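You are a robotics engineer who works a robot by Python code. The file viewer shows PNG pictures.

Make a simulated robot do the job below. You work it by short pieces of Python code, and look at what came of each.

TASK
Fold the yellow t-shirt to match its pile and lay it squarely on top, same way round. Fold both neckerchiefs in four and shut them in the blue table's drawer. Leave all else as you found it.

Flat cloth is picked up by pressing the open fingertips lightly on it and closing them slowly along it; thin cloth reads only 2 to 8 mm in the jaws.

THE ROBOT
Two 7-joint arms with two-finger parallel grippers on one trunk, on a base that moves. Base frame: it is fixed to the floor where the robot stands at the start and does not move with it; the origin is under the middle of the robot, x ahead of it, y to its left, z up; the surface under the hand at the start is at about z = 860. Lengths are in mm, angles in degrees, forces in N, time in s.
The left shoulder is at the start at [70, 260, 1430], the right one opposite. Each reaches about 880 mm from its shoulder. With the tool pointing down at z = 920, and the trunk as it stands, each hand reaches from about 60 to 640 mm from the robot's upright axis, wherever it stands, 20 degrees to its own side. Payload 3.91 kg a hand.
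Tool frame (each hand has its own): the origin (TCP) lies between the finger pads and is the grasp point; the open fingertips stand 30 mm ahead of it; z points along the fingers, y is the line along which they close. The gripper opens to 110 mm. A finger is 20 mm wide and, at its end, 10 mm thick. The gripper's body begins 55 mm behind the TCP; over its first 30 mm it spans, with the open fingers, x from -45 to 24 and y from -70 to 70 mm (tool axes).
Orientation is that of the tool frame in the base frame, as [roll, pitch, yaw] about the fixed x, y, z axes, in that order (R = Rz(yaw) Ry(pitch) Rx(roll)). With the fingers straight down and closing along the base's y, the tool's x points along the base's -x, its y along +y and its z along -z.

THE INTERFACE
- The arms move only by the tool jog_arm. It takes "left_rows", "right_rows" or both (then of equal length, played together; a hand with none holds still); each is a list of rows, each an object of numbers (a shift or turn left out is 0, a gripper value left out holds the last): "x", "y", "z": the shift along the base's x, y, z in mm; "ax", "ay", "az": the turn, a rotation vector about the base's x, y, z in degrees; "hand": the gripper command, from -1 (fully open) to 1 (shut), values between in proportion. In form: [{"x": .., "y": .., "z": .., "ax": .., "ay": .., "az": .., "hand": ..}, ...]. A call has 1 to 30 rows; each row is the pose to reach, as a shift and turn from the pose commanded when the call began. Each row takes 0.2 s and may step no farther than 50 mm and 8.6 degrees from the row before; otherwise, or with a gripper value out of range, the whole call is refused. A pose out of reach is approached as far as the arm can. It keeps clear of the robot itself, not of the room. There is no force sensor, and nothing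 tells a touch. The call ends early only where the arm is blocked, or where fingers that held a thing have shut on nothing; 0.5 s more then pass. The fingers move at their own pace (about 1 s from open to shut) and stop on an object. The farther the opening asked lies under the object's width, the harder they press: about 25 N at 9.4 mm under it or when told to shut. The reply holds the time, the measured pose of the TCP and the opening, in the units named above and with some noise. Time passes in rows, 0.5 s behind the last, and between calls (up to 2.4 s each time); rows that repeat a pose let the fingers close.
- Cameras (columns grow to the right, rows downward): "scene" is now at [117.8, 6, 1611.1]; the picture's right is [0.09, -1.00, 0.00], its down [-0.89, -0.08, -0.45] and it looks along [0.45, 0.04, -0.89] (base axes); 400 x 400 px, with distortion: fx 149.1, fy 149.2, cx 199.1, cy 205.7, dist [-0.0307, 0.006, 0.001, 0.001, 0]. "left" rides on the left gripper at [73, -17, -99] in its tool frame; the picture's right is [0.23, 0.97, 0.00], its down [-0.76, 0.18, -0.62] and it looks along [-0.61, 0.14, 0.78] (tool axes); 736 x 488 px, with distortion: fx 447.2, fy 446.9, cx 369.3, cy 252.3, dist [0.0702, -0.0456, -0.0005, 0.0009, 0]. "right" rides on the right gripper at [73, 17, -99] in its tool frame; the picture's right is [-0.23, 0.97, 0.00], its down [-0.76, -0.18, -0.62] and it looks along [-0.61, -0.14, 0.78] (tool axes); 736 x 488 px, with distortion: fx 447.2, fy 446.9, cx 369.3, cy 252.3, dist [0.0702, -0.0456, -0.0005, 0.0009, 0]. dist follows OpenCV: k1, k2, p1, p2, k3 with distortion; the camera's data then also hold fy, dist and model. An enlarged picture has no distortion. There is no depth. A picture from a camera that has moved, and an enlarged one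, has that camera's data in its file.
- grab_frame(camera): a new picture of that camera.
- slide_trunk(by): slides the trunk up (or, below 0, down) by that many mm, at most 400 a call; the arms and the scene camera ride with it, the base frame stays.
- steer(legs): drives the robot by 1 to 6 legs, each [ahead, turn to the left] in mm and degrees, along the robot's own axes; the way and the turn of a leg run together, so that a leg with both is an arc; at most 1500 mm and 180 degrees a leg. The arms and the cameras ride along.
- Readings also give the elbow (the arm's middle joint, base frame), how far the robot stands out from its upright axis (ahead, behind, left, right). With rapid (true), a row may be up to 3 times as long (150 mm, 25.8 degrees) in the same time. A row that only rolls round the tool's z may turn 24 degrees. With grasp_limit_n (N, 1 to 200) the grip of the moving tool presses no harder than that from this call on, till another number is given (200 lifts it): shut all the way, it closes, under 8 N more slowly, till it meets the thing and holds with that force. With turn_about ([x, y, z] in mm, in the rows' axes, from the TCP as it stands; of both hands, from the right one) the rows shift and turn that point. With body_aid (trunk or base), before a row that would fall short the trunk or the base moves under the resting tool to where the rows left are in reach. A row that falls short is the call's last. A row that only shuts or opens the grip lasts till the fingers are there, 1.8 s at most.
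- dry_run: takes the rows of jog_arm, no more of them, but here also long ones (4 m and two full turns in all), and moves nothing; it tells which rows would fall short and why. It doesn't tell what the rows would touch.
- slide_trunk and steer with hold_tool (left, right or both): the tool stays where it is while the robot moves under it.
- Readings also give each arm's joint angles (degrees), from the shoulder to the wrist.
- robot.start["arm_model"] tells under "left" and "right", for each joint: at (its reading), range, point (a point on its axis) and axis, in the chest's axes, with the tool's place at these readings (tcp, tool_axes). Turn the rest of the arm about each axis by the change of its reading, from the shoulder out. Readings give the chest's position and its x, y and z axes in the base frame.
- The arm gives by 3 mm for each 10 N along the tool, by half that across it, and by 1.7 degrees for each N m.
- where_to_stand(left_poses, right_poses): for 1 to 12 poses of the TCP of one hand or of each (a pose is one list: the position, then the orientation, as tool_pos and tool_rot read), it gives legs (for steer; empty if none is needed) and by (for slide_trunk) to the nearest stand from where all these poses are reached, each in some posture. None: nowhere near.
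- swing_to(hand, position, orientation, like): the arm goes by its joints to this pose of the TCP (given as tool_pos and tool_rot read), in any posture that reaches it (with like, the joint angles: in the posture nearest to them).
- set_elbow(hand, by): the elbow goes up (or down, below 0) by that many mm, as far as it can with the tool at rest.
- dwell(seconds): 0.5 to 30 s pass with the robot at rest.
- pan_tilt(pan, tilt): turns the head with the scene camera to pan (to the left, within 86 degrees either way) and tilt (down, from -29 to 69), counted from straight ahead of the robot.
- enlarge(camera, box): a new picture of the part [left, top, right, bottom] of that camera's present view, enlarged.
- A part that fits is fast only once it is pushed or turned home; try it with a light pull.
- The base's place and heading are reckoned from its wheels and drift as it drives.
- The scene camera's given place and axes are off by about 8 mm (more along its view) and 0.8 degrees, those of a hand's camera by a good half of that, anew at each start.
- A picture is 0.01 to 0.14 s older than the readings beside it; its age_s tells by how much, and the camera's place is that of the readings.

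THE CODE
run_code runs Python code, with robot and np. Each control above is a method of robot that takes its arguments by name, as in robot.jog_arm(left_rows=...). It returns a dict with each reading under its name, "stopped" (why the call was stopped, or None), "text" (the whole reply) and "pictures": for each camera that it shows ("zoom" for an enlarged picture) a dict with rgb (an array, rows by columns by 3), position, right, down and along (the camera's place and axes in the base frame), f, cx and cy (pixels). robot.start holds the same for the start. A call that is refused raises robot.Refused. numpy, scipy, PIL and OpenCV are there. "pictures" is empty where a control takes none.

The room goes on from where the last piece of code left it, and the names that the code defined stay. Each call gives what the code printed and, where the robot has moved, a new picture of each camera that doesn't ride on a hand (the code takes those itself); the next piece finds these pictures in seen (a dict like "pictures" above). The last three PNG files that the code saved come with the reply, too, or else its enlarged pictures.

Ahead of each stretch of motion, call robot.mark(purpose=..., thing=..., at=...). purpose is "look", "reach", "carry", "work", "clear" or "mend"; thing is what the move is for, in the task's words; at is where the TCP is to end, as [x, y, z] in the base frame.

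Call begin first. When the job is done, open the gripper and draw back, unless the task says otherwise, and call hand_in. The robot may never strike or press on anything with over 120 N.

Request:
begin()

```text
The code runs in /workdir/runs/start0.
clock: 0.0
left_tool_pos: [504.5, 338.8, 927.8]
left_tool_rot: [-180.0, 0.0, 180.0]
left_finger_gap: 110.1
left_joint angles: [19.9, -2.4, 27.9, 84.3, -45.9, -105.7, 19.0]
left_elbow: [225.0, 259.0, 1083.0]
right_tool_pos: [509.5, -98.4, 938.1]
right_tool_rot: [180.0, 0.0, 180.0]
right_finger_gap: 110.1
right_joint angles: [19.1, -6.8, -19.2, 83.4, 0.4, -103.6, 19.9]
right_elbow: [220.0, -205.0, 1086.0]
trunk travel left (down, up): [-940.0, 0.0]
robot x, y, heading: [-1.3, 1.7, -0.1]
stands out: [560.0, 280.0, 410.0, 320.0]
chest position: [0.2, 0.1, 1429.9]
chest axes: [[1.0, 0.0, -0.0001], [0.0, 1.0, -0.0001], [0.0001, 0.0001, 1.0]]
head pan, tilt: [5.0, 63.1]
at 0 s; pictures: scene
```

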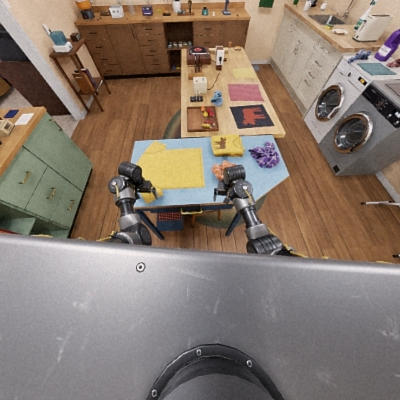

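```python
from PIL import Image
import json
print(robot.start.keys())
print({k:v for k,v in robot.start['pictures']['scene'].items() if k!='rgb'})
print(robot.start['arm_model'])
def save(p,name):
    Image.fromarray(np.asarray(p['rgb']).astype(np.uint8)).save(name)
r=robot.enlarge(camera='scene',box=[120,90,300,270]); z0=r['pictures']['zoom']; save(z0,'z0.png')
print({k:v for k,v in z0.items() if k!='rgb'}, z0['rgb'].shape)
r=robot.grab_frame(camera='left'); L0=r['pictures']['left']; save(L0,'L0.png')
r=robot.grab_frame(camera='right'); R0=r['pictures']['right']; save(R0,'R0.png')
print(r['text'])
print({k:v for k,v in R0.items() if k!='rgb'})
```

```text
dict_keys(['stopped', 'text', 'clock', 'left_tool_pos', 'left_tool_rot', 'left_finger_gap', 'left_joint angles', 'left_elbow', 'right_tool_pos', 'right_tool_rot', 'right_finger_gap', 'right_joint angles', 'right_elbow', 'trunk travel left (down, up)', 'robot x, y, heading', 'stands out', 'chest position', 'chest axes', 'head pan, tilt', 'pictures', 'arm_model'])
{'position': array([ 117.8,    6. , 1611.1]), 'right': array([ 8.680e-02, -9.962e-01,  1.000e-04]), 'down': array([-0.8885, -0.0774, -0.4522]), 'along': array([ 0.4505,  0.0392, -0.8919]), 'f': 149.1, 'cx': 199.1, 'cy': 205.7, 'fy': 149.2, 'dist': array([-0.0307,  0.006 ,  0.001 ,  0.001 ,  0.    ]), 'model': 'radial', 'age_s': 0.034}
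{'left': {'at': [19.91, -2.42, 27.94, 84.31, -45.94, -105.71, 18.96], 'range': [[-66.0, 170.0], [-23.0, 147.0], [-147.0, 147.0], [2.0, 144.0], [-84.0, 84.0], [-115.0, 115.0], [-172.0, 172.0]], 'point': [[69.8, 187.7, 0.1], [69.8, 260.0, 0.1], [108.4, 255.3, -106.5], [224.6, 258.6, -346.6], [433.7, 363.0, -332.8], [504.3, 338.7, -311.8], [504.3, 338.7, -366.8]], 'axis': [[0.0, -1.0, -0.0001], [0.9402, 0.0, 0.3407], [-0.3404, 0.0421, 0.9393], [0.4278, -0.8827, 0.1946], [-0.2557, 0.0883, 0.9627], [-0.3254, -0.9456, 0.0003], [0.0002, 0.0002, 1.0]], 'slides': [False, False, False, False, False, False, False], 'tcp': [504.2, 338.7, -501.8], 'tool_axes': [[-1.0, 0.0005, 0.0002], [0.0005, 1.0, -0.0002], [-0.0002, -0.0002, -1.0]]}, 'right': {'at': [19.1, -6.82, -19.19, 83.36, 0.41, -103.61, 19.92], 'range': [[-66.0, 170.0], [-23.0, 147.0], [-147.0, 147.0], [2.0, 144.0], [-84.0, 84.0], [-115.0, 115.0], [-172.0, 172.0]], 'point': [[69.8, -187.9, 0.1], [69.8, -260.3, 0.1], [106.7, -246.8, -106.4], [220.0, -205.2, -344.2], [438.4, -124.3, -319.8], [509.2, -98.6, -301.6], [509.2, -98.6, -356.6]], 'axis': [[0.0, -1.0, -0.0001], [-0.9449, 0.0, -0.3273], [0.325, 0.1189, -0.9382], [0.3473, -0.9378, 0.0015], [0.221, 0.0803, -0.972], [0.3408, -0.9401, -0.0002], [-0.0002, 0.0002, -1.0]], 'slides': [False, False, False, False, False, False, False], 'tcp': [509.2, -98.6, -491.6], 'tool_axes': [[-1.0, 0.0, 0.0002], [0.0, 1.0, 0.0002], [-0.0002, 0.0002, -1.0]]}}
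{'position': array([ 117.8,    6. , 1611.1]), 'right': array([ 8.680e-02, -9.962e-01,  1.000e-04]), 'down': array([-0.8885, -0.0774, -0.4522]), 'along': array([ 0.4505,  0.0392, -0.8919]), 'f': 322.7, 'cx': 175.9, 'cy': 258.2, 'age_s': 0.034} (400, 400, 3)
taken
{'position': array([ 436.1,  -80.8, 1037.7]), 'right': array([ 2.279e-01,  9.737e-01, -7.000e-04]), 'down': array([ 0.7618, -0.1778,  0.6228]), 'along': array([ 0.6063, -0.1425, -0.7823]), 'f': 447.2, 'cx': 369.3, 'cy': 252.3, 'fy': 446.9, 'dist': array([ 0.0702, -0.0456, -0.0005,  0.0009,  0.    ]), 'model': 'radial', 'age_s': 0.039}
at 0 s; pictures: z0.png, L0.png, R0.png
```

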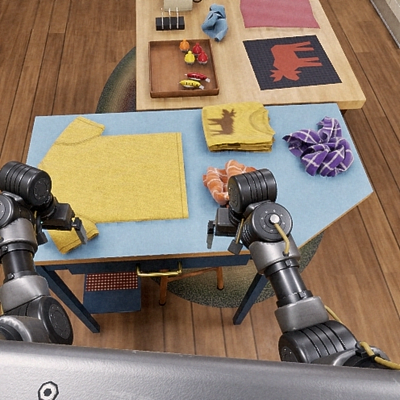

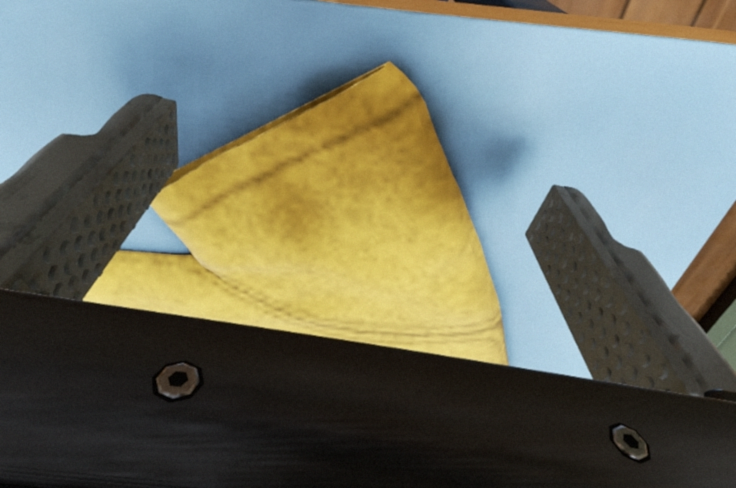

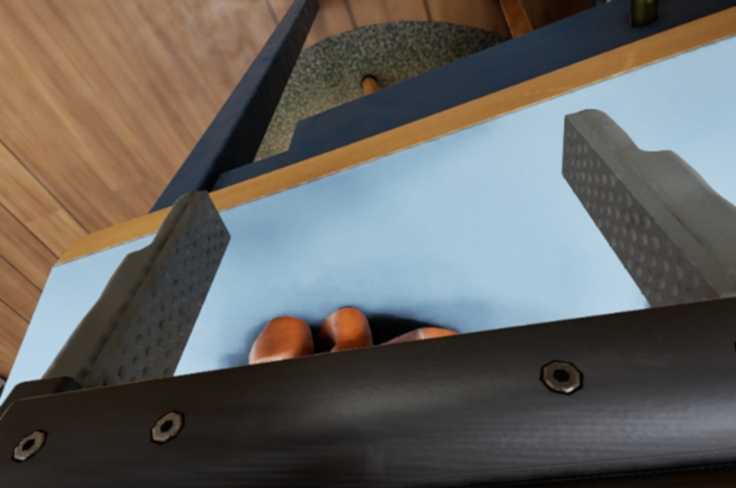

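```python
def zoom(box,name,cam='scene',scale=2):
    r=robot.enlarge(camera=cam,box=list(box)); z=r['pictures']['zoom']
    im=Image.fromarray(np.asarray(z['rgb']).astype(np.uint8))
    if scale!=1: im=im.resize((im.width*scale,im.height*scale),Image.LANCZOS)
    im.save(name); return z
za=zoom([200,120,267,187],'za.png')
zb=zoom([130,130,215,215],'zb.png')
zc=zoom([175,35,295,155],'zc.png')
```

```text
at 0 s; pictures: za.png, zb.png, zc.png
```

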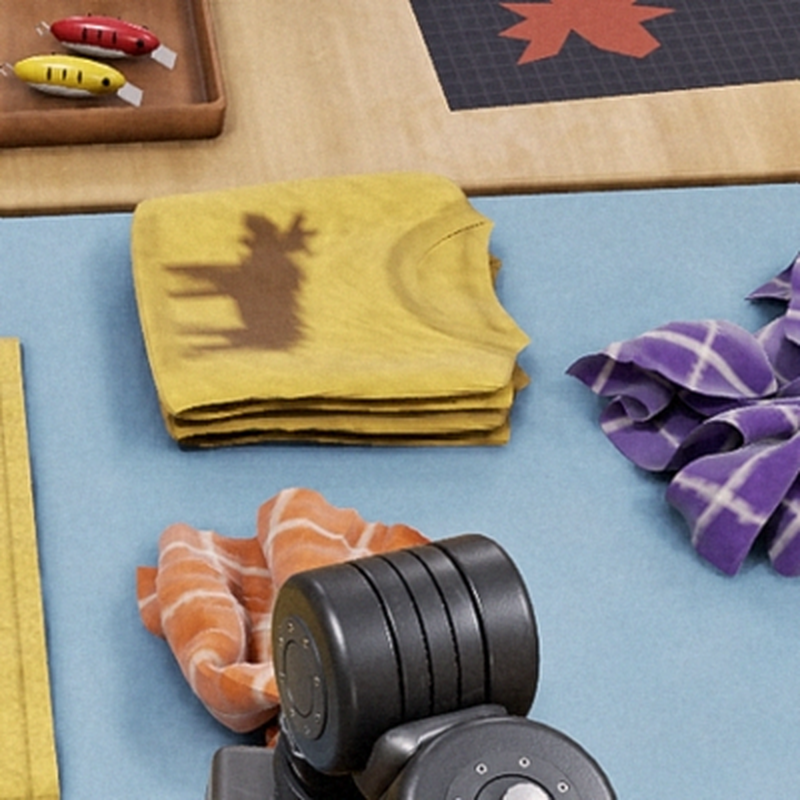

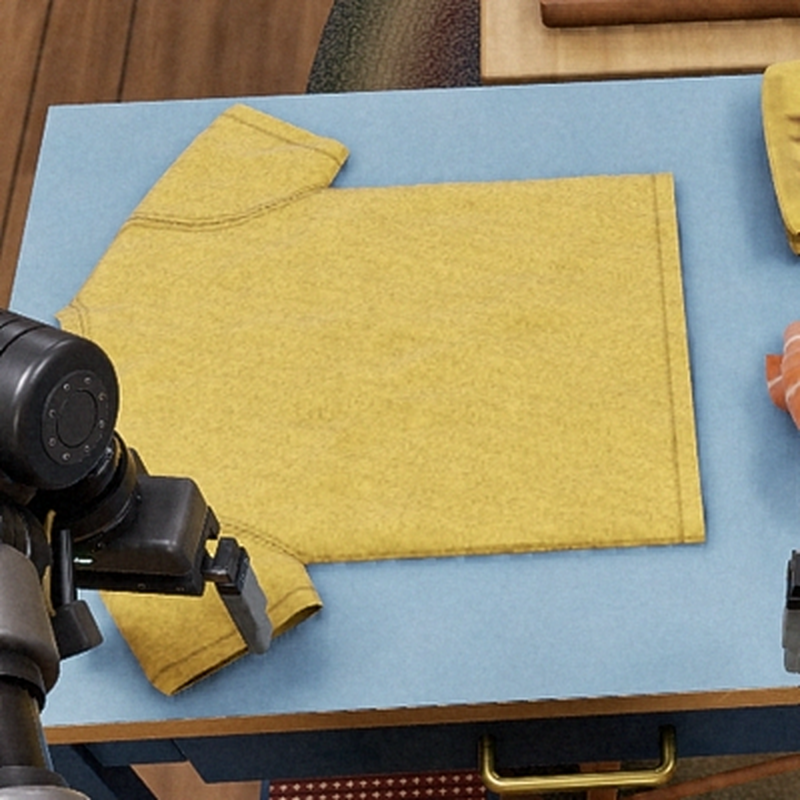

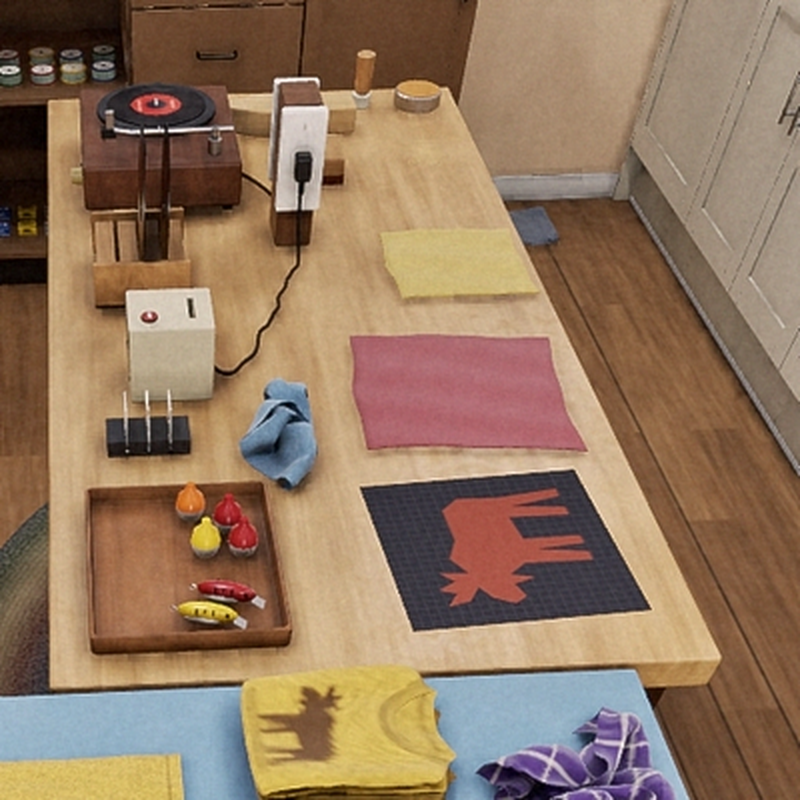

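```python
import cv2
np.set_printoptions(precision=1,suppress=True)
def ray(p,u,v):
    f=p['f']; fy=p.get('fy',f)
    if 'dist' in p and p['dist'] is not None:
        K=np.array([[f,0,p['cx']],[0,fy,p['cy']],[0,0,1.]])
        x,y=cv2.undistortPoints(np.array([[[u,v]]],float),K,np.array(p['dist'],float))[0,0]
    else: x,y=(u-p['cx'])/f,(v-p['cy'])/fy
    return np.array(p['right'])*x+np.array(p['down'])*y+np.array(p['along'])
def hit(p,u,v,z=860,s=1):
    if s!=1: u=(u+.5)/s-.5; v=(v+.5)/s-.5
    d=ray(p,u,v); o=np.array(p['position'],float); return o+d*(z-o[2])/d[2]
def proj(p,P):
    P=np.atleast_2d(np.array(P,float))-np.array(p['position'])
    X=np.stack([P@p['right'],P@p['down'],P@p['along']],-1)
    x=X[:,0]/X[:,2]; y=X[:,1]/X[:,2]
    if 'dist' in p and p['dist'] is not None:
        k1,k2,p1,p2,k3=p['dist']; r2=x*x+y*y; c=1+k1*r2+k2*r2**2+k3*r2**3
        x,y=x*c+2*p1*x*y+p2*(r2+2*x*x), y*c+p1*(r2+2*y*y)+2*p2*x*y
    return np.stack([x*p['f']+p['cx'],y*p.get('fy',p['f'])+p['cy']],-1)
def ortho(p,x0,x1,y0,y1,z=860,res=1.0,grid=50,name=None):
    # picture: up = +x, left = +y
    xs=np.arange(x1,x0,-res); ys=np.arange(y1,y0,-res)
    X,Y=np.meshgrid(xs,ys,indexing='ij')
    uv=proj(p,np.stack([X.ravel(),Y.ravel(),np.full(X.size,z)],-1)).astype(np.float32)
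    im=cv2.remap(np.asarray(p['rgb']).astype(np.uint8),uv[:,0].reshape(X.shape),uv[:,1].reshape(X.shape),cv2.INTER_CUBIC)
    raw=im.copy()
    if grid:
        ov=im.copy()
        for x in np.arange(np.ceil(x0/grid)*grid,x1,grid):
            r=int(round((x1-x)/res)); cv2.line(ov,(0,r),(im.shape[1],r),(255,255,255),1)
        for y in np.arange(np.ceil(y0/grid)*grid,y1,grid):
            c=int(round((y1-y)/res)); cv2.line(ov,(c,0),(c,im.shape[0]),(255,255,255),1)
        im=cv2.addWeighted(ov,.3,im,.7,0)
        for x in np.arange(np.ceil(x0/grid)*grid,x1,grid):
            r=int(round((x1-x)/res)); cv2.putText(im,str(int(x)),(1,r+4),0,.4,(255,0,0),1,cv2.LINE_AA)
        for y in np.arange(np.ceil(y0/grid)*grid,y1,grid):
            c=int(round((y1-y)/res)); cv2.putText(im,str(int(y)),(c-14,12),0,.4,(255,0,0),1,cv2.LINE_AA)
    if name: Image.fromarray(im).save(name)
    return raw
ortho(z0,330,980,-550,550,name='o0.png')
for n,(u,v) in dict(hemfar=(673,173),hemnear=(705,542),pitfar=(330,187),pitnear=(305,563),slf1=(349,151),slf2=(238,103),sln1=(322,605),sln2=(172,696),neckfar=(56,317),shfar=(131,218),tfl=(49,106),tnl=(45,725),tn2=(795,688)).items():
    print(n,hit(zb,u,v,861,2))
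for z in (860,880,900):
  print(z,[hit(za,u,v,z,2) for u,v in [(135,205),(172,412),(512,392),(460,183),(530,342),(493,222),(180,447),(510,443)]])
```

```text
hemfar [956.3  62.6 861. ]
hemnear [624.1  15.2 861. ]
pitfar [919.1 319.1 861. ]
pitnear [585.6 270.7 861. ]
slf1 [958.3 312.  861. ]
slf2 [1003.2  408.5  861. ]
sln1 [555.3 253.7 861. ]
sln2 [483.1 332.6 861. ]
neckfar [775.2 488.9 861. ]
shfar [874.6 460.4 861. ]
tfl [987.  555.2 861. ]
tnl [457.  404.4 861. ]
tn2 [521.8 -47.3 861. ]
860 [array([1080.1,   -0.9,  860. ]), array([903.8, -31.4, 860. ]), array([ 937.4, -230.8,  860. ]), array([1118.7, -206.4,  860. ]), array([ 979.8, -243.5,  860. ]), array([1083.9, -225.8,  860. ]), array([876.6, -37.2, 860. ]), array([ 896.4, -227.7,  860. ])]
880 [array([1054.4,   -0.7,  880. ]), array([882.9, -30.4, 880. ]), array([ 915.5, -224.4,  880. ]), array([1092. , -200.7,  880. ]), array([ 956.9, -236.8,  880. ]), array([1058.2, -219.6,  880. ]), array([856.4, -36. , 880. ]), array([ 875.7, -221.4,  880. ])]
900 [array([1028.8,   -0.6,  900. ]), array([862. , -29.4, 900. ]), array([ 893.7, -218.1,  900. ]), array([1065.4, -195.1,  900. ]), array([ 933.9, -230.2,  900. ]), array([1032.5, -213.5,  900. ]), array([836.2, -34.9, 900. ]), array([ 854.9, -215.2,  900. ])]
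at 0 s; pictures: o0.png
```

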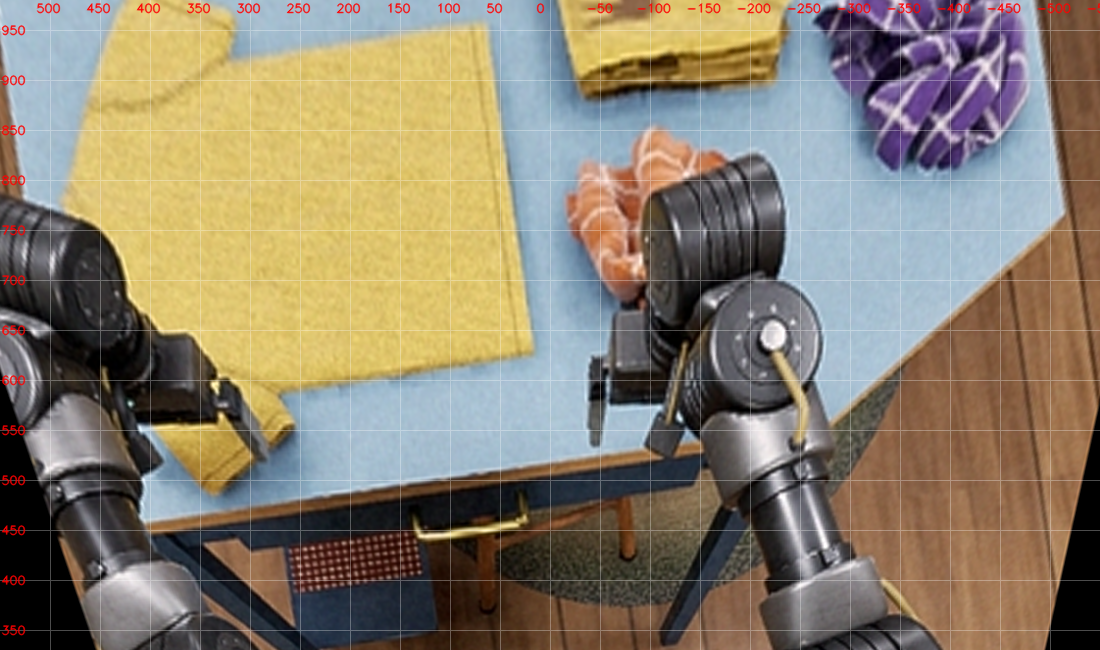

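```python
def tri(obs):
    A=np.zeros((3,3)); b=np.zeros(3)
    for p,u,v,s in obs:
        if s!=1: u=(u+.5)/s-.5; v=(v+.5)/s-.5
        d=ray(p,u,v); d/=np.linalg.norm(d); M=np.eye(3)-np.outer(d,d); A+=M; b+=M@np.array(p['position'])
    X=np.linalg.solve(A,b); res=[]
    for p,u,v,s in obs:
        if s!=1: u=(u+.5)/s-.5; v=(v+.5)/s-.5
        d=ray(p,u,v); d/=np.linalg.norm(d); w=X-np.array(p['position']); res.append(round(np.linalg.norm(w-d*(w@d)),1))
    return X,res
print(tri([(L0,389,62,1),(zb,172,696,2)]))
print(tri([(L0,153,205,1),(zb,322,605,2)]))
print(tri([(L0,190,254,1),(zb,305,563,2)]))
for uv in [(389,62),(153,205),(190,254),(330,0),(735,42),(675,290),(735,205)]: print(uv,hit(L0,*uv,860))
for uv in [(55,265),(220,212),(735,38),(0,395)]: print(uv,hit(R0,*uv,860))
ortho(L0,400,700,150,500,res=.5,name='o1.png')
ortho(z0,400,1150,-600,620,name='o0.png')
zd=zoom([150,185,235,270],'zd.png')
```

```text
(array([480.3, 336.6, 857.4]), [np.float64(5.1), np.float64(5.1)])
(array([556.3, 254.2, 859.4]), [np.float64(0.0), np.float64(0.0)])
(array([583.3, 269.7, 860.2]), [np.float64(2.5), np.float64(2.5)])
(389, 62) [475.2 339.  860. ]
(153, 205) [555.9 254.5 860. ]
(190, 254) [580.4 269.4 860. ]
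(330, 0) [461.3 315.6 860. ]
(735, 42) [443.6 451.5 860. ]
(675, 290) [549.1 504.7 860. ]
(735, 205) [499.7 497.7 860. ]
(55, 265) [ 545.6 -270.9  860. ]
(220, 212) [ 534.2 -176.1  860. ]
(735, 38) [507.7  37.4 860. ]
(0, 395) [ 635.8 -378.1  860. ]
at 0 s; pictures: o1.png, o0.png, zd.png
```

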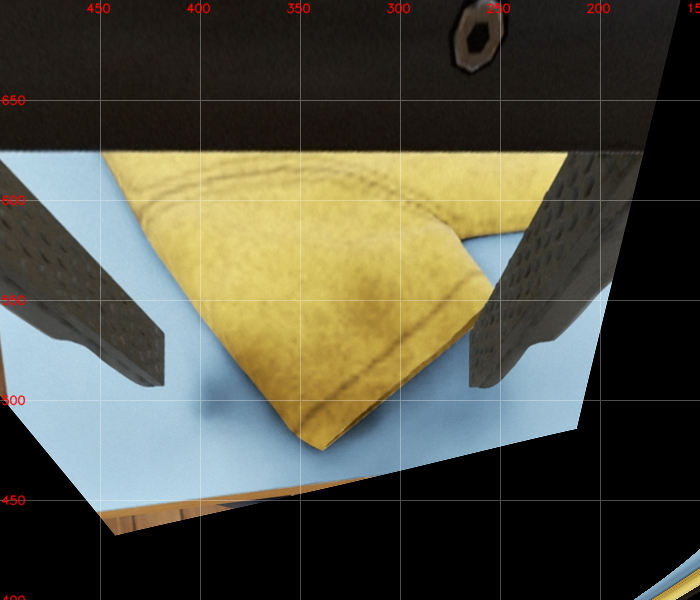

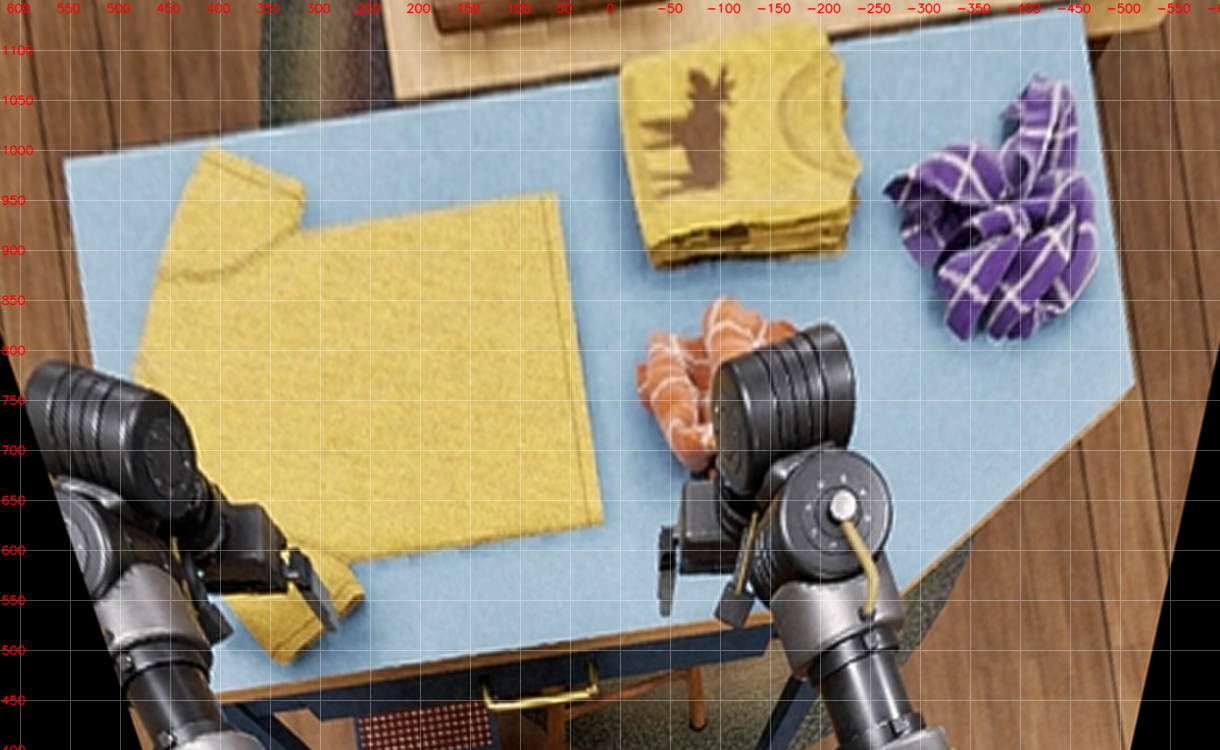

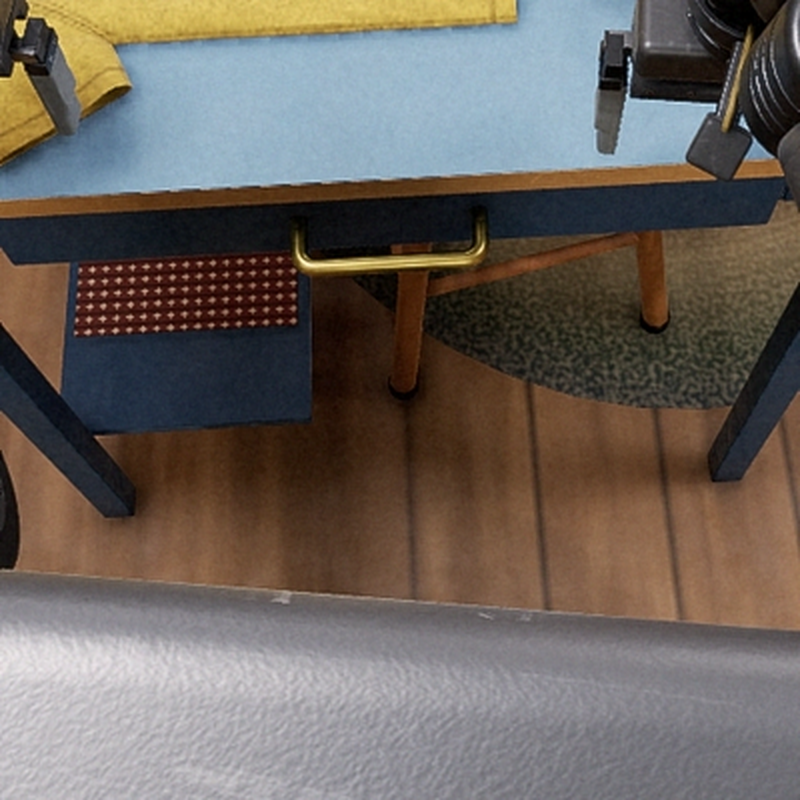

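```python
TH=np.radians(8.2)
EU=np.array([np.cos(TH),np.sin(TH),0]); EV=np.array([-np.sin(TH),np.cos(TH),0]); EZ=np.array([0,0,1.])
def T(P): P=np.array(P,float); return np.stack([P@EU,P@EV,P[...,2]],-1)
def B(u,v,z): return EU*u+EV*v+EZ*z
for n,uv,z in [('footL',(120,517),0),('footR',(722,481),0),('stool1',(403,398),0),('stool2',(655,330),0),('boxnl',(62,436),0),('boxnr',(311,423),0),('boxnl',(62,436),100),('boxnr',(311,423),100),('boxnl',(62,436),250),('boxnr',(311,423),250)]:
    print(n,z,T(hit(zd,*uv,z,2)))
for z in (770,790,800,810): print(z,[T(hit(zd,*uv,z,2)) for uv in [(303,266),(480,259),(298,222),(481,212),(15,265),(770,222)]])
print('edge',[T(hit(zd,*uv,860,2)) for uv in [(5,200),(400,181),(680,165)]])
from scipy.spatial.transform import Rotation as Ro
def rpy(R): return Ro.from_matrix(R).as_euler('xyz',degrees=True)
def Rm(r): return Ro.from_euler('xyz',r,degrees=True).as_matrix()
Rdown=Rm([180,0,180+8.2])
try:
    r=robot.where_to_stand(left_poses=[list(B(1035,262,890))+list(rpy(Rdown))],right_poses=[list(B(945,-60,890))+list(rpy(Rdown))]); print(r['text'])
except Exception as e: print(e)
ze=zoom([206,128,250,172],'ze.png')
zf=zoom([140,190,200,250],'zf.png')
```

```text
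footL 0 [536.6 364.8   0. ]
footR 0 [ 539.6 -339.2    0. ]
stool1 0 [662.4  31.4   0. ]
stool2 0 [ 732.7 -283.     0. ]
boxnl 0 [637.9 439.2  -0. ]
boxnr 0 [637.3 142.6   0. ]
boxnl 100 [605.6 411.3 100. ]
boxnr 100 [605.1 133.  100. ]
boxnl 250 [557.2 369.4 250. ]
boxnr 250 [556.7 118.8 250. ]
770 [array([496.6,  73.8, 770. ]), array([495.1, -43.2, 770. ]), array([529.1,  77. , 770. ]), array([529.7, -46. , 770. ]), array([508. , 263.7, 770. ]), array([ 511.3, -239.1,  770. ])]
790 [array([487.6,  71.8, 790. ]), array([486.1, -42.5, 790. ]), array([519.3,  74.9, 790. ]), array([519.9, -45.2, 790. ]), array([498.7, 257.2, 790. ]), array([ 502. , -233.7,  790. ])]
800 [array([483.1,  70.8, 800. ]), array([481.6, -42.1, 800. ]), array([514.4,  73.9, 800. ]), array([515. , -44.8, 800. ]), array([494.1, 253.9, 800. ]), array([ 497.3, -231. ,  800. ])]
810 [array([478.6,  69.8, 810. ]), array([477.1, -41.7, 810. ]), array([509.5,  72.8, 810. ]), array([510.1, -44.4, 810. ]), array([489.4, 250.7, 810. ]), array([ 492.6, -228.3,  810. ])]
edge [array([509.7, 244.2, 860. ]), array([509.3,   5.6, 860. ]), array([ 510.7, -165.8,  860. ])]
legs: None
by: None
at 0 s; pictures: scene, ze.png, zf.png
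```

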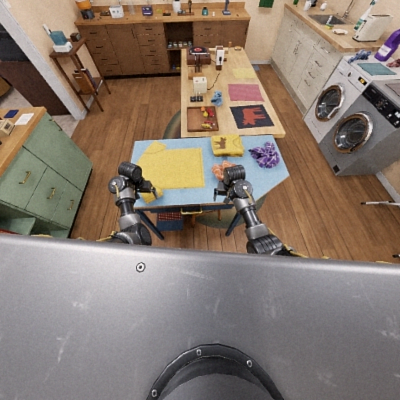

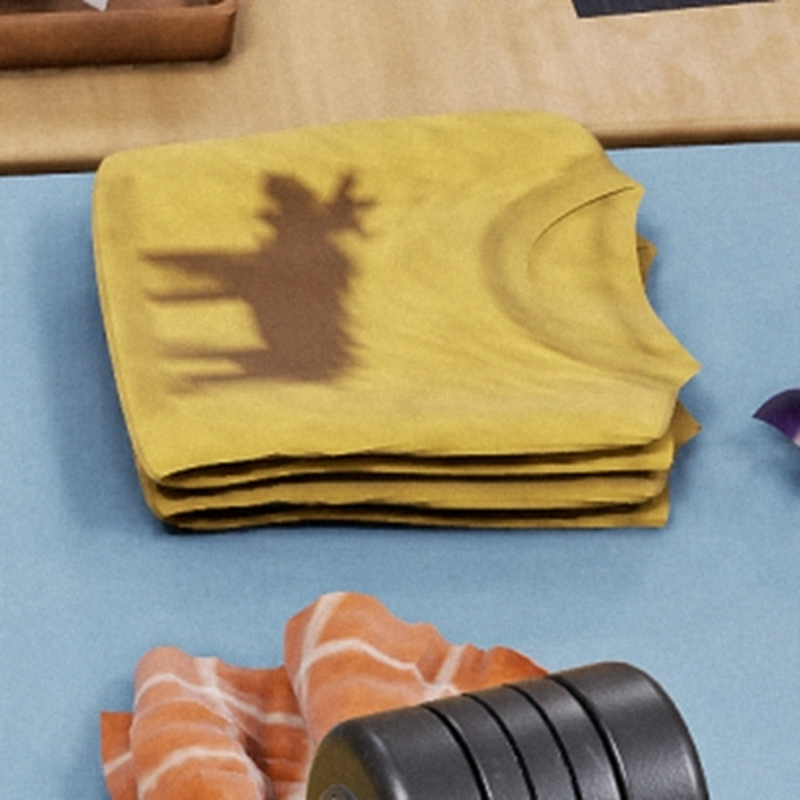

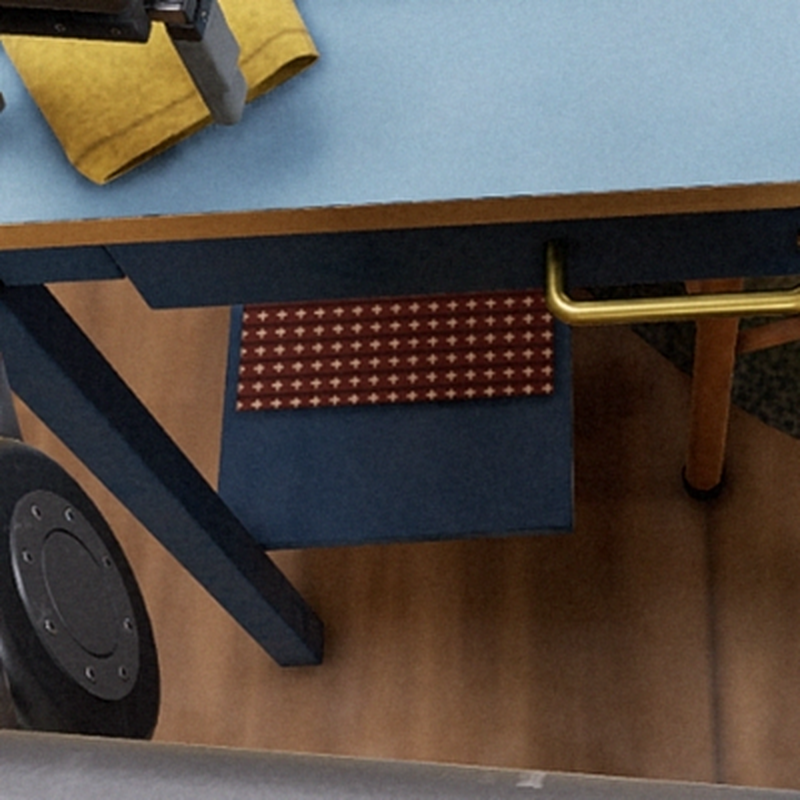

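```python
def toolR(yaw=0,lean_u=0,lean_v=0):
    """fingers down; yaw about z in table frame (0: closing along v, camera on the robot's side). lean_u: fingertips swing toward +u; lean_v: toward +v"""
    R=Rm([180,0,180+yaw])
    R=Ro.from_rotvec(np.radians([lean_v,-lean_u,0])).as_matrix()@R
    return Ro.from_euler('z',TH).as_matrix()@R
def pose(u,v,z,**k): return [float(a) for a in list(B(u,v,z))+list(rpy(toolR(**k)))]
for u in (850,900,950,1000,1035):
  for lu in (0,30):
    r=robot.where_to_stand(left_poses=[pose(u,262,890,lean_u=lu)],right_poses=[pose(min(u,945),-60,890,lean_u=lu)])
    print(u,lu,r['text'].replace('\n',' '))
```

```text
850 0 legs: [[300.0, 0.0], [0.0, 15.0]] by: -200.0
850 30 legs: [[0.0, 18.4], [237.2, 0.0], [0.0, -18.4]] by: -200.0
900 0 legs: [[300.0, 0.0], [0.0, 15.0]] by: -300.0
900 30 legs: [[0.0, 45.0], [318.2, 0.0], [0.0, -45.0]] by: -200.0
950 0 legs: [[300.0, 0.0], [0.0, 15.0]] by: -300.0
950 30 legs: [[300.0, 0.0], [0.0, 15.0]] by: -200.0
1000 0 legs: None by: None
1000 30 legs: [[300.0, 0.0]] by: -300.0
1035 0 legs: None by: None
1035 30 legs: [[300.0, 0.0]] by: -300.0
at 0 s; pictures: scene
```

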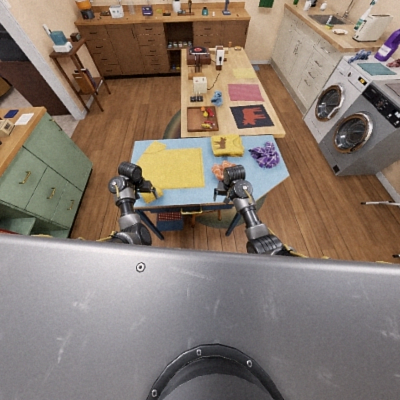

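```python
from scipy.optimize import least_squares
AM=robot.start['arm_model']
def rodr(a,t):
    K=np.array([[0,-a[2],a[1]],[a[2],0,-a[0]],[-a[1],a[0],0]]); return np.eye(3)+np.sin(t)*K+(1-np.cos(t))*K@K
MD={h:dict(at=np.array(AM[h]['at']),rg=np.array(AM[h]['range']),pt=np.array(AM[h]['point']),ax=np.array([np.array(a)/np.linalg.norm(a) for a in AM[h]['axis']]),tcp=np.array(AM[h]['tcp']),R=np.array(AM[h]['tool_axes']).T) for h in ('left','right')}
def fk(h,q):
    m=MD[h]; R=np.eye(3); t=np.zeros(3); pts=[]; axs=[]
    for i in range(7):
        pts.append(R@m['pt'][i]+t); axs.append(R@m['ax'][i])
        Ri=rodr(m['ax'][i],np.radians(q[i]-m['at'][i])); ti=m['pt'][i]-Ri@m['pt'][i]
        t=R@ti+t; R=R@Ri
    return R@m['tcp']+t,R@m['R'],np.array(pts),np.array(axs)
def ik(h,p,R,q0,it=80):
    m=MD[h]; q=np.array(q0,float); lo=m['rg'][:,0]+2; hi=m['rg'][:,1]-2
    for k in range(it):
        P,Rc,pts,axs=fk(h,q)
        e=np.r_[p-P,200*Ro.from_matrix(R@Rc.T).as_rotvec()]
        if np.linalg.norm(e)<.3: break
        J=np.vstack([np.cross(axs,P-pts).T,200*axs.T])
        if np.linalg.norm(e)>60: e*=60/np.linalg.norm(e)
        act=np.ones(7)
        for _ in range(3):
            Ja=J*act; dq=np.degrees(Ja.T@np.linalg.solve(Ja@Ja.T+100*np.eye(6),e))
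            bad=((q+dq<lo)&(dq<0)&(q<=lo+1e-6))|((q+dq>hi)&(dq>0)&(q>=hi-1e-6))
            if not bad.any(): break
            act[bad]=0
        q=np.clip(q+dq,lo,hi)
    P,Rc,pts,axs=fk(h,q)
    return q,np.linalg.norm(p-P),np.degrees(Ro.from_matrix(R@Rc.T).magnitude()),pts
def test(h,u,v,z,stand,q0=None,**k):
    su,sv,sz=stand
    R=Ro.from_euler('z',-TH).as_matrix()@toolR(**k)
    q,e,a,pts=ik(h,np.array([u-su,v-sv,z-sz],float),R,MD[h]['at'] if q0 is None else q0)
    print(h,(u,v,z),k,'err %.0f %.0f'%(e,a),np.round(q).astype(int),'elbow',np.round(pts[3]+[su,sv,sz]).astype(int))
    return q
for st in [(290,0,1230),(290,0,1280)]:
  print(st)
  test('left',1030,250,890,st,lean_u=30); test('left',1030,250,890,st,lean_u=20);test('left',1030,250,890,st,lean_u=30,yaw=-90)
  test('right',940,-55,890,st,lean_u=0); test('right',940,-55,890,st,lean_u=20)
  test('left',720,250,900,st,lean_u=30);test('left',720,250,900,st,lean_u=45); test('right',800,-55,900,st,lean_u=30)
  test('left',545,250,890,st); test('right',635,-55,890,st)
  test('left',860,250,900,st,lean_u=-30); test('right',775,-55,900,st,lean_u=-30)
  test('left',850,330,890,st); test('right',720,330,890,st)
  test('left',850,-50,900,st); test('right',720,-50,900,st)
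  test('left',1010,-160,925,st,lean_u=20); test('right',870,-160,925,st); test('right',1010,-160,925,st,lean_u=20); test('left',870,-160,925,st)
```

```text
(290, 0, 1230)
left (1030, 250, 890) {'lean_u': 30} err 0 0 [ 44   5  -3  67 -33 -79  35] elbow [646 294 982]
left (1030, 250, 890) {'lean_u': 20} err 0 0 [ 50   3   1  56 -34 -86  32] elbow [ 671  280 1013]
left (1030, 250, 890) {'lean_u': 30, 'yaw': -90} err 0 0 [ 52  14 -19  60 -58 -67 -21] elbow [ 669  341 1025]
right (940, -55, 890) {'lean_u': 0} err 0 0 [  49  -15  -13   58    1 -108   18] elbow [ 654 -156 1013]
right (940, -55, 890) {'lean_u': 20} err 0 0 [ 39  -9 -24  77   1 -98  25] elbow [ 616 -189  959]
left (720, 250, 900) {'lean_u': 30} err 0 0 [   4  -21   21  138  -28 -108   -1] elbow [416 136 876]
left (720, 250, 900) {'lean_u': 45} err 0 0 [ -6 -21  17 140 -19 -86  -8] elbow [351 135 872]
right (800, -55, 900) {'lean_u': 30} err 0 0 [  26    4  -43  113   -1 -108   44] elbow [ 544 -263  898]
left (545, 250, 890) {} err 79 8 [ -17  -21   19  142  -26 -113   -2] elbow [285 134 880]
right (635, -55, 890) {} err 40 18 [   0    0  -37  130    0 -113   37] elbow [ 387 -240  852]
left (860, 250, 900) {'lean_u': -30} err 111 35 [  17   -2    0  101   -2 -113    2] elbow [498 247 877]
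right (775, -55, 900) {'lean_u': -30} err 83 9 [  67  -21   -6    4   41 -113  -20] elbow [ 697 -121 1123]
left (850, 330, 890) {} err 144 5 [  10   11   -9  107   28 -113  -20] elbow [454 325 868]
right (720, 330, 890) {} err 140 20 [ 26 -21 -69  84  20 -99  53] elbow [519 -98 926]
left (850, -50, 900) {} err 9 2 [  40  -21  -28   70    8 -113   27] elbow [605 111 981]
right (720, -50, 900) {} err 38 18 [   6  -21  -10  117  -30 -113   36] elbow [ 427 -120  884]
left (1010, -160, 925) {'lean_u': 20} err 182 15 [  52  -21  -33   49   70 -100  -20] elbow [ 650  109 1038]
right (870, -160, 925) {} err 192 5 [  11    7  -26  109   28 -113    1] elbow [ 460 -296  866]
right (1010, -160, 925) {'lean_u': 20} err 0 0 [ 48  -5 -10  68  -2 -96  13] elbow [ 658 -221  999]
left (870, -160, 925) {} err 114 28 [  32  -21  -17   86  -70 -105   96] elbow [570 116 948]
(290, 0, 1280)
left (1030, 250, 890) {'lean_u': 30} err 0 0 [ 43   7  -9  61 -29 -71  35] elbow [ 637  304 1024]
left (1030, 250, 890) {'lean_u': 20} err 0 0 [ 49   5  -5  50 -31 -77  32] elbow [ 665  289 1056]
left (1030, 250, 890) {'lean_u': 30, 'yaw': -90} err 0 0 [ 51  16 -30  56 -49 -57 -21] elbow [ 663  351 1070]
right (940, -55, 890) {'lean_u': 0} err 0 0 [  47  -15  -13   52    1 -101   18] elbow [ 647 -158 1054]
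right (940, -55, 890) {'lean_u': 20} err 0 0 [ 37  -8 -26  72   2 -91  25] elbow [ 605 -193  998]
left (720, 250, 900) {'lean_u': 30} err 0 0 [ -1 -20  23 132 -35 -98   5] elbow [385 140 921]
left (720, 250, 900) {'lean_u': 45} err 0 0 [-11 -21   8 134  18 -75 -40] elbow [324 128 926]
right (800, -55, 900) {'lean_u': 30} err 0 0 [ 24   7 -47 109   1 -99  47] elbow [ 532 -283  943]
left (545, 250, 890) {} err 35 6 [ -19  -21   19  142  -26 -113   -3] elbow [271 134 933]
right (635, -55, 890) {} err 94 6 [  -6    7  -35  127    1 -113   38] elbow [ 345 -289  902]
left (860, 250, 900) {'lean_u': -30} err 269 26 [  -9   -5    3  118   -7 -113    3] elbow [329 230 903]
right (775, -55, 900) {'lean_u': -30} err 45 2 [  61  -15   23    4  -82 -113   96] elbow [ 697 -177 1127]
left (850, 330, 890) {} err 31 4 [  23    9   -5   93   25 -113  -21] elbow [534 315 947]
right (720, 330, 890) {} err 156 13 [ 20 -21 -64  80  10 -98  59] elbow [492 -99 963]
left (850, -50, 900) {} err 0 0 [  37  -21  -25   67    0 -109   32] elbow [ 594  112 1020]
right (720, -50, 900) {} err 25 12 [   6  -21   -7  110  -36 -113   41] elbow [ 429 -121  934]
left (1010, -160, 925) {'lean_u': 20} err 100 6 [ 69 -21 -39  17 -39 -63  83] elbow [ 692  106 1179]
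right (870, -160, 925) {} err 60 7 [  24   -7    0   95  -20 -113   22] elbow [ 540 -217  949]
right (1010, -160, 925) {'lean_u': 20} err 0 0 [ 45  -5 -10  63  -2 -89  13] elbow [ 648 -223 1036]
left (870, -160, 925) {} err 29 10 [ 82 -21 -98  41 -71  -2 152] elbow [ 698   96 1228]
at 0 s; pictures: none, as the robot has not moved
```

```python
def ik(h,p,R,q0,w=0.02,mar=2):
    m=MD[h]; lo=m['rg'][:,0]+mar; hi=m['rg'][:,1]-mar; q0=np.clip(np.array(q0,float),lo+.1,hi-.1)
    def f(q):
        P,Rc,pts,axs=fk(h,q); return np.r_[P-p,200*Ro.from_matrix(Rc@R.T).as_rotvec(),w*(q-q0)]
    def jac(q):
        P,Rc,pts,axs=fk(h,q); return np.vstack([np.cross(axs,P-pts).T*np.pi/180,200*axs.T*np.pi/180,w*np.eye(7)])
    s=least_squares(f,q0,jac,bounds=(lo,hi),max_nfev=60); q=s.x
    P,Rc,pts,axs=fk(h,q)
    return q,np.linalg.norm(p-P),np.degrees(Ro.from_matrix(R@Rc.T).magnitude()),pts
for st in [(290,0,1330),(290,0,1380)]:
  print(st)
  test('left',1030,250,890,st,lean_u=30); test('left',1030,250,890,st,lean_u=20);test('left',1030,250,890,st,lean_u=30,yaw=-90)
  test('right',940,-55,890,st,lean_u=0); test('right',940,-55,890,st,lean_u=20)
  test('left',720,250,900,st,lean_u=30);test('left',720,250,900,st,lean_u=45); test('right',800,-55,900,st,lean_u=30)
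  test('left',545,250,890,st); test('right',635,-55,890,st)
  test('left',860,250,900,st,lean_u=-30); test('right',775,-55,900,st,lean_u=-30)
  test('left',850,330,890,st); test('right',720,330,890,st);test('right',720,330,890,st,lean_v=30,yaw=60)
  test('left',850,-50,900,st); test('right',720,-50,900,st)
  test('left',1010,-160,925,st,lean_u=20); test('right',870,-160,925,st); test('right',1010,-160,925,st,lean_u=20); test('left',870,-160,925,st)
```

```text
(290, 0, 1330)
left (1030, 250, 890) {'lean_u': 30} err 0 0 [ 40   4  -8  55 -13 -64  19] elbow [ 627  284 1062]
left (1030, 250, 890) {'lean_u': 20} err 0 0 [ 47   3  -6  44 -16 -70  19] elbow [ 659  277 1096]
left (1030, 250, 890) {'lean_u': 30, 'yaw': -90} err 0 0 [ 45  12 -23  52 -32 -57 -42] elbow [ 645  327 1088]
right (940, -55, 890) {'lean_u': 0} err 0 0 [ 47 -15 -13  42   0 -91  19] elbow [ 647 -158 1104]
right (940, -55, 890) {'lean_u': 20} err 0 0 [ 35  -8 -27  66   4 -83  24] elbow [ 597 -192 1042]
left (720, 250, 900) {'lean_u': 30} err 0 0 [ -4 -13  22 125 -50 -88  25] elbow [364 183 958]
left (720, 250, 900) {'lean_u': 45} err 0 0 [-14 -21  17 126 -10 -65 -18] elbow [304 133 977]
right (800, -55, 900) {'lean_u': 30} err 0 0 [ 23   9 -53 103   7 -91  46] elbow [ 525 -297  990]
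left (545, 250, 890) {} err 5 2 [ -19  -21   21  138  -28 -113   -1] elbow [270 135 983]
right (635, -55, 890) {} err 11 5 [   1   -1  -37  116    0 -113   37] elbow [ 392 -236  953]
left (860, 250, 900) {'lean_u': -30} err 0 0 [  59    3   20   11  -63 -113   58] elbow [ 699  292 1163]
right (775, -55, 900) {'lean_u': -30} err 12 1 [  58  -14   22    4  -82 -113   95] elbow [ 689 -182 1158]
left (850, 330, 890) {} err 0 0 [  30   -3   27   80  -43 -112   19] elbow [ 572  256 1015]
right (720, 330, 890) {} err 75 26 [ 51 -21 -78  59 -57 -41 142] elbow [ 632  -96 1122]
right (720, 330, 890) {'lean_v': 30, 'yaw': 60} err 34 9 [ 53 -21 -84  55 -43 -23  80] elbow [ 635  -96 1127]
left (850, -50, 900) {} err 0 0 [  37  -21  -18   58  -25 -100   52] elbow [ 595  117 1069]
right (720, -50, 900) {} err 10 4 [  12   -7  -30  103    0 -113   30] elbow [ 461 -201  969]
left (1010, -160, 925) {'lean_u': 20} err 50 12 [ 59 -21 -47  28 -25 -54  73] elbow [ 666  103 1170]
right (870, -160, 925) {} err 0 0 [  31   -6   -9   82   -1 -113   11] elbow [ 578 -217 1023]
right (1010, -160, 925) {'lean_u': 20} err 0 0 [ 44  -4 -11  57  -3 -81  15] elbow [ 642 -225 1078]
left (870, -160, 925) {} err 29 12 [ 62 -21 -51  32 -70 -52 117] elbow [ 672  102 1184]
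(290, 0, 1380)
left (1030, 250, 890) {'lean_u': 30} err 0 0 [ 41   3  -8  44  -7 -54  13] elbow [ 631  275 1115]
left (1030, 250, 890) {'lean_u': 20} err 0 0 [ 50   2  -6  29  -9 -59  12] elbow [ 669  267 1159]
left (1030, 250, 890) {'lean_u': 30, 'yaw': -90} err 0 0 [ 46  10 -27  41 -24 -48 -47] elbow [ 647  313 1138]
right (940, -55, 890) {'lean_u': 0} err 0 0 [ 51 -15 -12  26   0 -78  20] elbow [ 660 -154 1174]
right (940, -55, 890) {'lean_u': 20} err 0 0 [ 35  -9 -27  56   5 -74  24] elbow [ 594 -187 1091]
left (720, 250, 900) {'lean_u': 30} err 0 0 [ -9  12  -6 118 -23 -77  34] elbow [ 335  333 1008]
left (720, 250, 900) {'lean_u': 45} err 0 0 [-15 -21  19 118 -11 -56 -18] elbow [ 298  134 1027]
right (800, -55, 900) {'lean_u': 30} err 0 0 [ 21   9 -56  95  18 -82  39] elbow [ 513 -294 1034]
left (545, 250, 890) {} err 0 0 [ -19  -21   24  130  -37 -107    6] elbow [ 272  136 1032]
right (635, -55, 890) {} err 0 0 [   1   -1  -37  108    0 -110   37] elbow [ 393 -235 1003]
left (860, 250, 900) {'lean_u': -30} err 0 0 [  48    0    8   32  -23 -111   21] elbow [ 661  263 1149]
right (775, -55, 900) {'lean_u': -30} err 0 0 [  49  -15   20   16  -78 -113   88] elbow [ 659 -174 1163]
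left (850, 330, 890) {} err 0 0 [  27    1   21   73  -42 -102   22] elbow [ 559  281 1058]
right (720, 330, 890) {} err 79 26 [ 40 -21 -71  56 -44 -52 121] elbow [ 589  -97 1125]
right (720, 330, 890) {'lean_v': 30, 'yaw': 60} err 41 10 [ 47 -21 -82  50 -37 -24  70] elbow [ 611  -96 1148]
left (850, -50, 900) {} err 0 0 [ 37 -19 -23  49 -18 -91  48] elbow [ 597  123 1117]
right (720, -50, 900) {} err 0 0 [  11   -6  -30   96    1 -109   30] elbow [ 459 -204 1018]
left (1010, -160, 925) {'lean_u': 20} err 61 13 [ 56 -21 -50  25 -20 -49  70] elbow [ 656  102 1202]
right (870, -160, 925) {} err 0 0 [  29   -6   -9   75   -1 -105   12] elbow [ 568 -219 1066]
right (1010, -160, 925) {'lean_u': 20} err 0 0 [ 44  -4 -12  48  -3 -72  15] elbow [ 642 -225 1128]
left (870, -160, 925) {} err 32 11 [ 52 -21 -41  33 -53 -64  95] elbow [ 647  106 1185]
at 0 s; pictures: none, as the robot has not moved
```

```python
from scipy.interpolate import PchipInterpolator
HS=('left','right')
LAST=robot.start; CMD={}
def sync(r=None,hs=HS):
    r=r or LAST
    for h in hs:
        g=CMD[h][2] if h in CMD else 110.
        CMD[h]=[np.array(r[h+'_tool_pos'],float),Rm(r[h+'_tool_rot']),g]
sync()
def rep(r):
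    global LAST; LAST=r
    for h in HS:
        P=np.array(r[h+'_tool_pos']); R=Rm(r[h+'_tool_rot'])
        print(h,'uvz',T(P),'dev',T(P-CMD[h][0]),'ang %.1f'%np.degrees(Ro.from_matrix(R@CMD[h][1].T).magnitude()),'gap',r[h+'_finger_gap'],'q',np.round(r[h+'_joint angles']).astype(int),'elb',T(r[h+'_elbow']).round())
    print('t',r['clock'],'stopped:',r['stopped'],'base',r['robot x, y, heading'],'chest z',r['chest position'][2])
def K(u,v,z,g=None,tip=True,R=None,**k):
    """key pose; (u,v,z) is the fingertip centre (30 mm ahead of the TCP)"""
    R=toolR(**k) if R is None else R
    p=B(u,v,z)-(30*R[:,2] if tip else 0)
    return (p,R,g)
def sample(keys,v=200.,w=36.,ease=True,start=None):
    hs=list(keys); n=len(keys[hs[0]]); seq={}
    for h in hs:
        s=[tuple((start or CMD)[h])]
        for k in keys[h]:
            s.append(s[-1] if k is None else (k[0],k[1],s[-1][2] if k[2] is None else k[2]))
        seq[h]=s
    vs=np.broadcast_to(v,(n,)); d=[]
    for i in range(n):
        d.append(max(max(np.linalg.norm(seq[h][i+1][0]-seq[h][i][0])/vs[i],np.degrees(Ro.from_matrix(seq[h][i+1][1]@seq[h][i][1].T).magnitude())/w,abs(seq[h][i+1][2]-seq[h][i][2])/120.,0.02) for h in hs))
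    t=np.r_[0,np.cumsum(d)]; N=max(1,int(np.ceil(t[-1]/.2))+(1 if ease else 0))
    while True:
        wt=np.ones(N)
        if ease and N>=4: wt[0]=.55; wt[-1]=.45
        ts=np.cumsum(wt)/wt.sum()*t[-1]; ts[-1]=t[-1]; out={}; ok=True
        for h in hs:
            P=PchipInterpolator(t,np.array([s[0] for s in seq[h]]))(ts); G=np.interp(ts,t,[s[2] for s in seq[h]])
            from scipy.spatial.transform import Slerp
            Rs=Slerp(t,Ro.from_matrix(np.array([s[1] for s in seq[h]])))(ts).as_matrix()
            out[h]=[(P[i],Rs[i],G[i]) for i in range(N)]
            pv=seq[h][0]
            for o in out[h]:
                if np.linalg.norm(o[0]-pv[0])>49 or np.degrees(Ro.from_matrix(o[1]@pv[1].T).magnitude())>8.4: ok=False
                pv=o
        if ok: return out
        N+=1
def torows(h,ps):
    p0,R0_,_=CMD[h]; rows=[]
    for p,R,g in ps:
        d=p-p0; a=np.degrees(Ro.from_matrix(R@R0_.T).as_rotvec())
        rows.append(dict(x=float(d[0]),y=float(d[1]),z=float(d[2]),ax=float(a[0]),ay=float(a[1]),az=float(a[2]),hand=float(np.clip(1-g/55.,-1,1))))
    return rows
def play(out,quiet=False,**kw):
    N=len(next(iter(out.values()))); nc=int(np.ceil(N/30)); step=int(np.ceil(N/nc))
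    for i in range(0,N,step):
        a={h+'_rows':torows(h,out[h][i:i+step]) for h in out}
        r=robot.jog_arm(**a,**kw)
        for h in out: CMD[h]=list(out[h][i:i+step][-1])
        if r['stopped']:
            rep(r); print(r['text']); sync(r,list(out)); raise RuntimeError('stopped')
    global LAST; LAST=r
    if not quiet: rep(r)
    return r
def dry(out):
    N=len(next(iter(out.values()))); idx=np.unique(np.round(np.linspace(0,N-1,min(N,30))).astype(int))
    r=robot.dry_run(**{h+'_rows':torows(h,[out[h][i] for i in idx]) for h in out}); print('dry',N,'rows:',r['text']); return r
def cat(*outs):
    return {h:sum([o[h] for o in outs],[]) for h in outs[0]}
def endof(out): return {h:out[h][-1] for h in out}
def mark(p,t,at): robot.mark(purpose=p,thing=t,at=[float(a) for a in at])
# hover poses, as they stand before the turn and drive (robot frame = base frame now)
Rb=Ro.from_euler('z',-TH).as_matrix()
kl=(np.array([690.,255,1065]),Rb@toolR(lean_u=22),44.)
kr=(np.array([620.,-55,1065]),Rb@toolR(yaw=-90),36.)
k1l=(CMD['left'][0]+[20,-10,70],Rb@toolR(lean_u=6),None); k1r=(CMD['right'][0]+[10,5,70],Rb@toolR(yaw=-25),None)
o=sample({'left':[k1l,kl],'right':[k1r,kr]})
dry(o)
for yw in (-90,90):
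    q=test('right',930,-58,890,(285,0,1360),yaw=yw); test('right',830,-58,900,(285,0,1360),q0=q,yaw=yw,lean_u=35)
    q=test('right',645,-58,890,(285,0,1360),yaw=yw); test('right',750,-58,900,(285,0,1360),q0=q,yaw=yw,lean_u=-20)
```

```text
dry 14 rows: left hand would fall short: row 1, 2, 3, 4, 5, 6, 7, 8, 9, 10 (row 1: the arm would meet the robot's body; short by 13.0 mm and 1.0 degrees; another posture of the arm reaches the last pose; with body_aid the robot looks for a place from which the rows are in reach)
right hand would fall short: row 6, 7, 8, 9, 10 (row 6: joint 6 at its end (1 is at the shoulder); short by 14.0 mm and 7.0 degrees; another posture of the arm reaches the last pose; with body_aid the robot looks for a place from which the rows are in reach)
right (930, -58, 890) {'yaw': -90} err 0 0 [ 48 -18 -12  33  26 -83  85] elbow [ 642 -137 1145]
right (830, -58, 900) {'yaw': -90, 'lean_u': 35} err 0 0 [ 18  -3 -47  89  56 -72  81] elbow [ 489 -216 1008]
right (645, -58, 890) {'yaw': -90} err 1 0 [   3   -2  -35  110    1 -113  124] elbow [ 402 -230  985]
right (750, -58, 900) {'yaw': -90, 'lean_u': -20} err 29 7 [  21  -14  -16   77    0 -113  111] elbow [ 515 -160 1031]
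right (930, -58, 890) {'yaw': 90} err 0 0 [ 50 -12 -14  33 -27 -83 -46] elbow [ 657 -177 1146]
right (830, -58, 900) {'yaw': 90, 'lean_u': 35} err 0 0 [ 29  12 -57  94  -8 -80 -24] elbow [ 550 -317 1039]
right (645, -58, 890) {'yaw': 90} err 1 0 [   3   -2  -34  110   -1 -113  -55] elbow [ 400 -226  985]
right (750, -58, 900) {'yaw': 90, 'lean_u': -20} err 29 7 [  21  -14  -16   77    0 -113  -69] elbow [ 515 -160 1031]
at 0 s; pictures: scene
```

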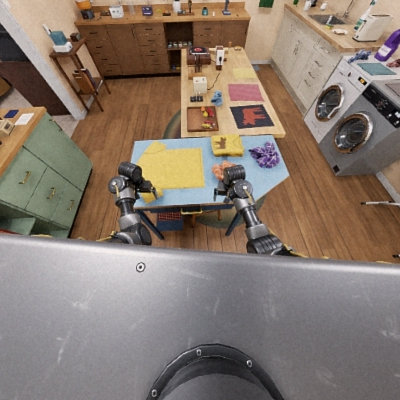

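```python
kl=(np.array([680.,255,1040]),Rb@toolR(lean_u=22),44.)
kr=(np.array([625.,-55,1040]),Rb@toolR(yaw=90,lean_u=8),36.)
k1l=(CMD['left'][0]+[55,-20,40],Rb@toolR(lean_u=14),None); k1r=(CMD['right'][0]+[35,10,45],Rb@toolR(yaw=30,lean_u=10),None)
o=sample({'left':[k1l,kl],'right':[k1r,kr]},w=40)
r=dry(o)
```

```text
dry 13 rows: right hand would fall short: row 6, 7, 8, 9, 10, 11, 12, 13 (row 6: the arm would meet the robot's body; short by 12.0 mm and 7.0 degrees; another posture of the arm reaches the last pose; with body_aid the robot looks for a place from which the rows are in reach)
at 0 s; pictures: scene
```

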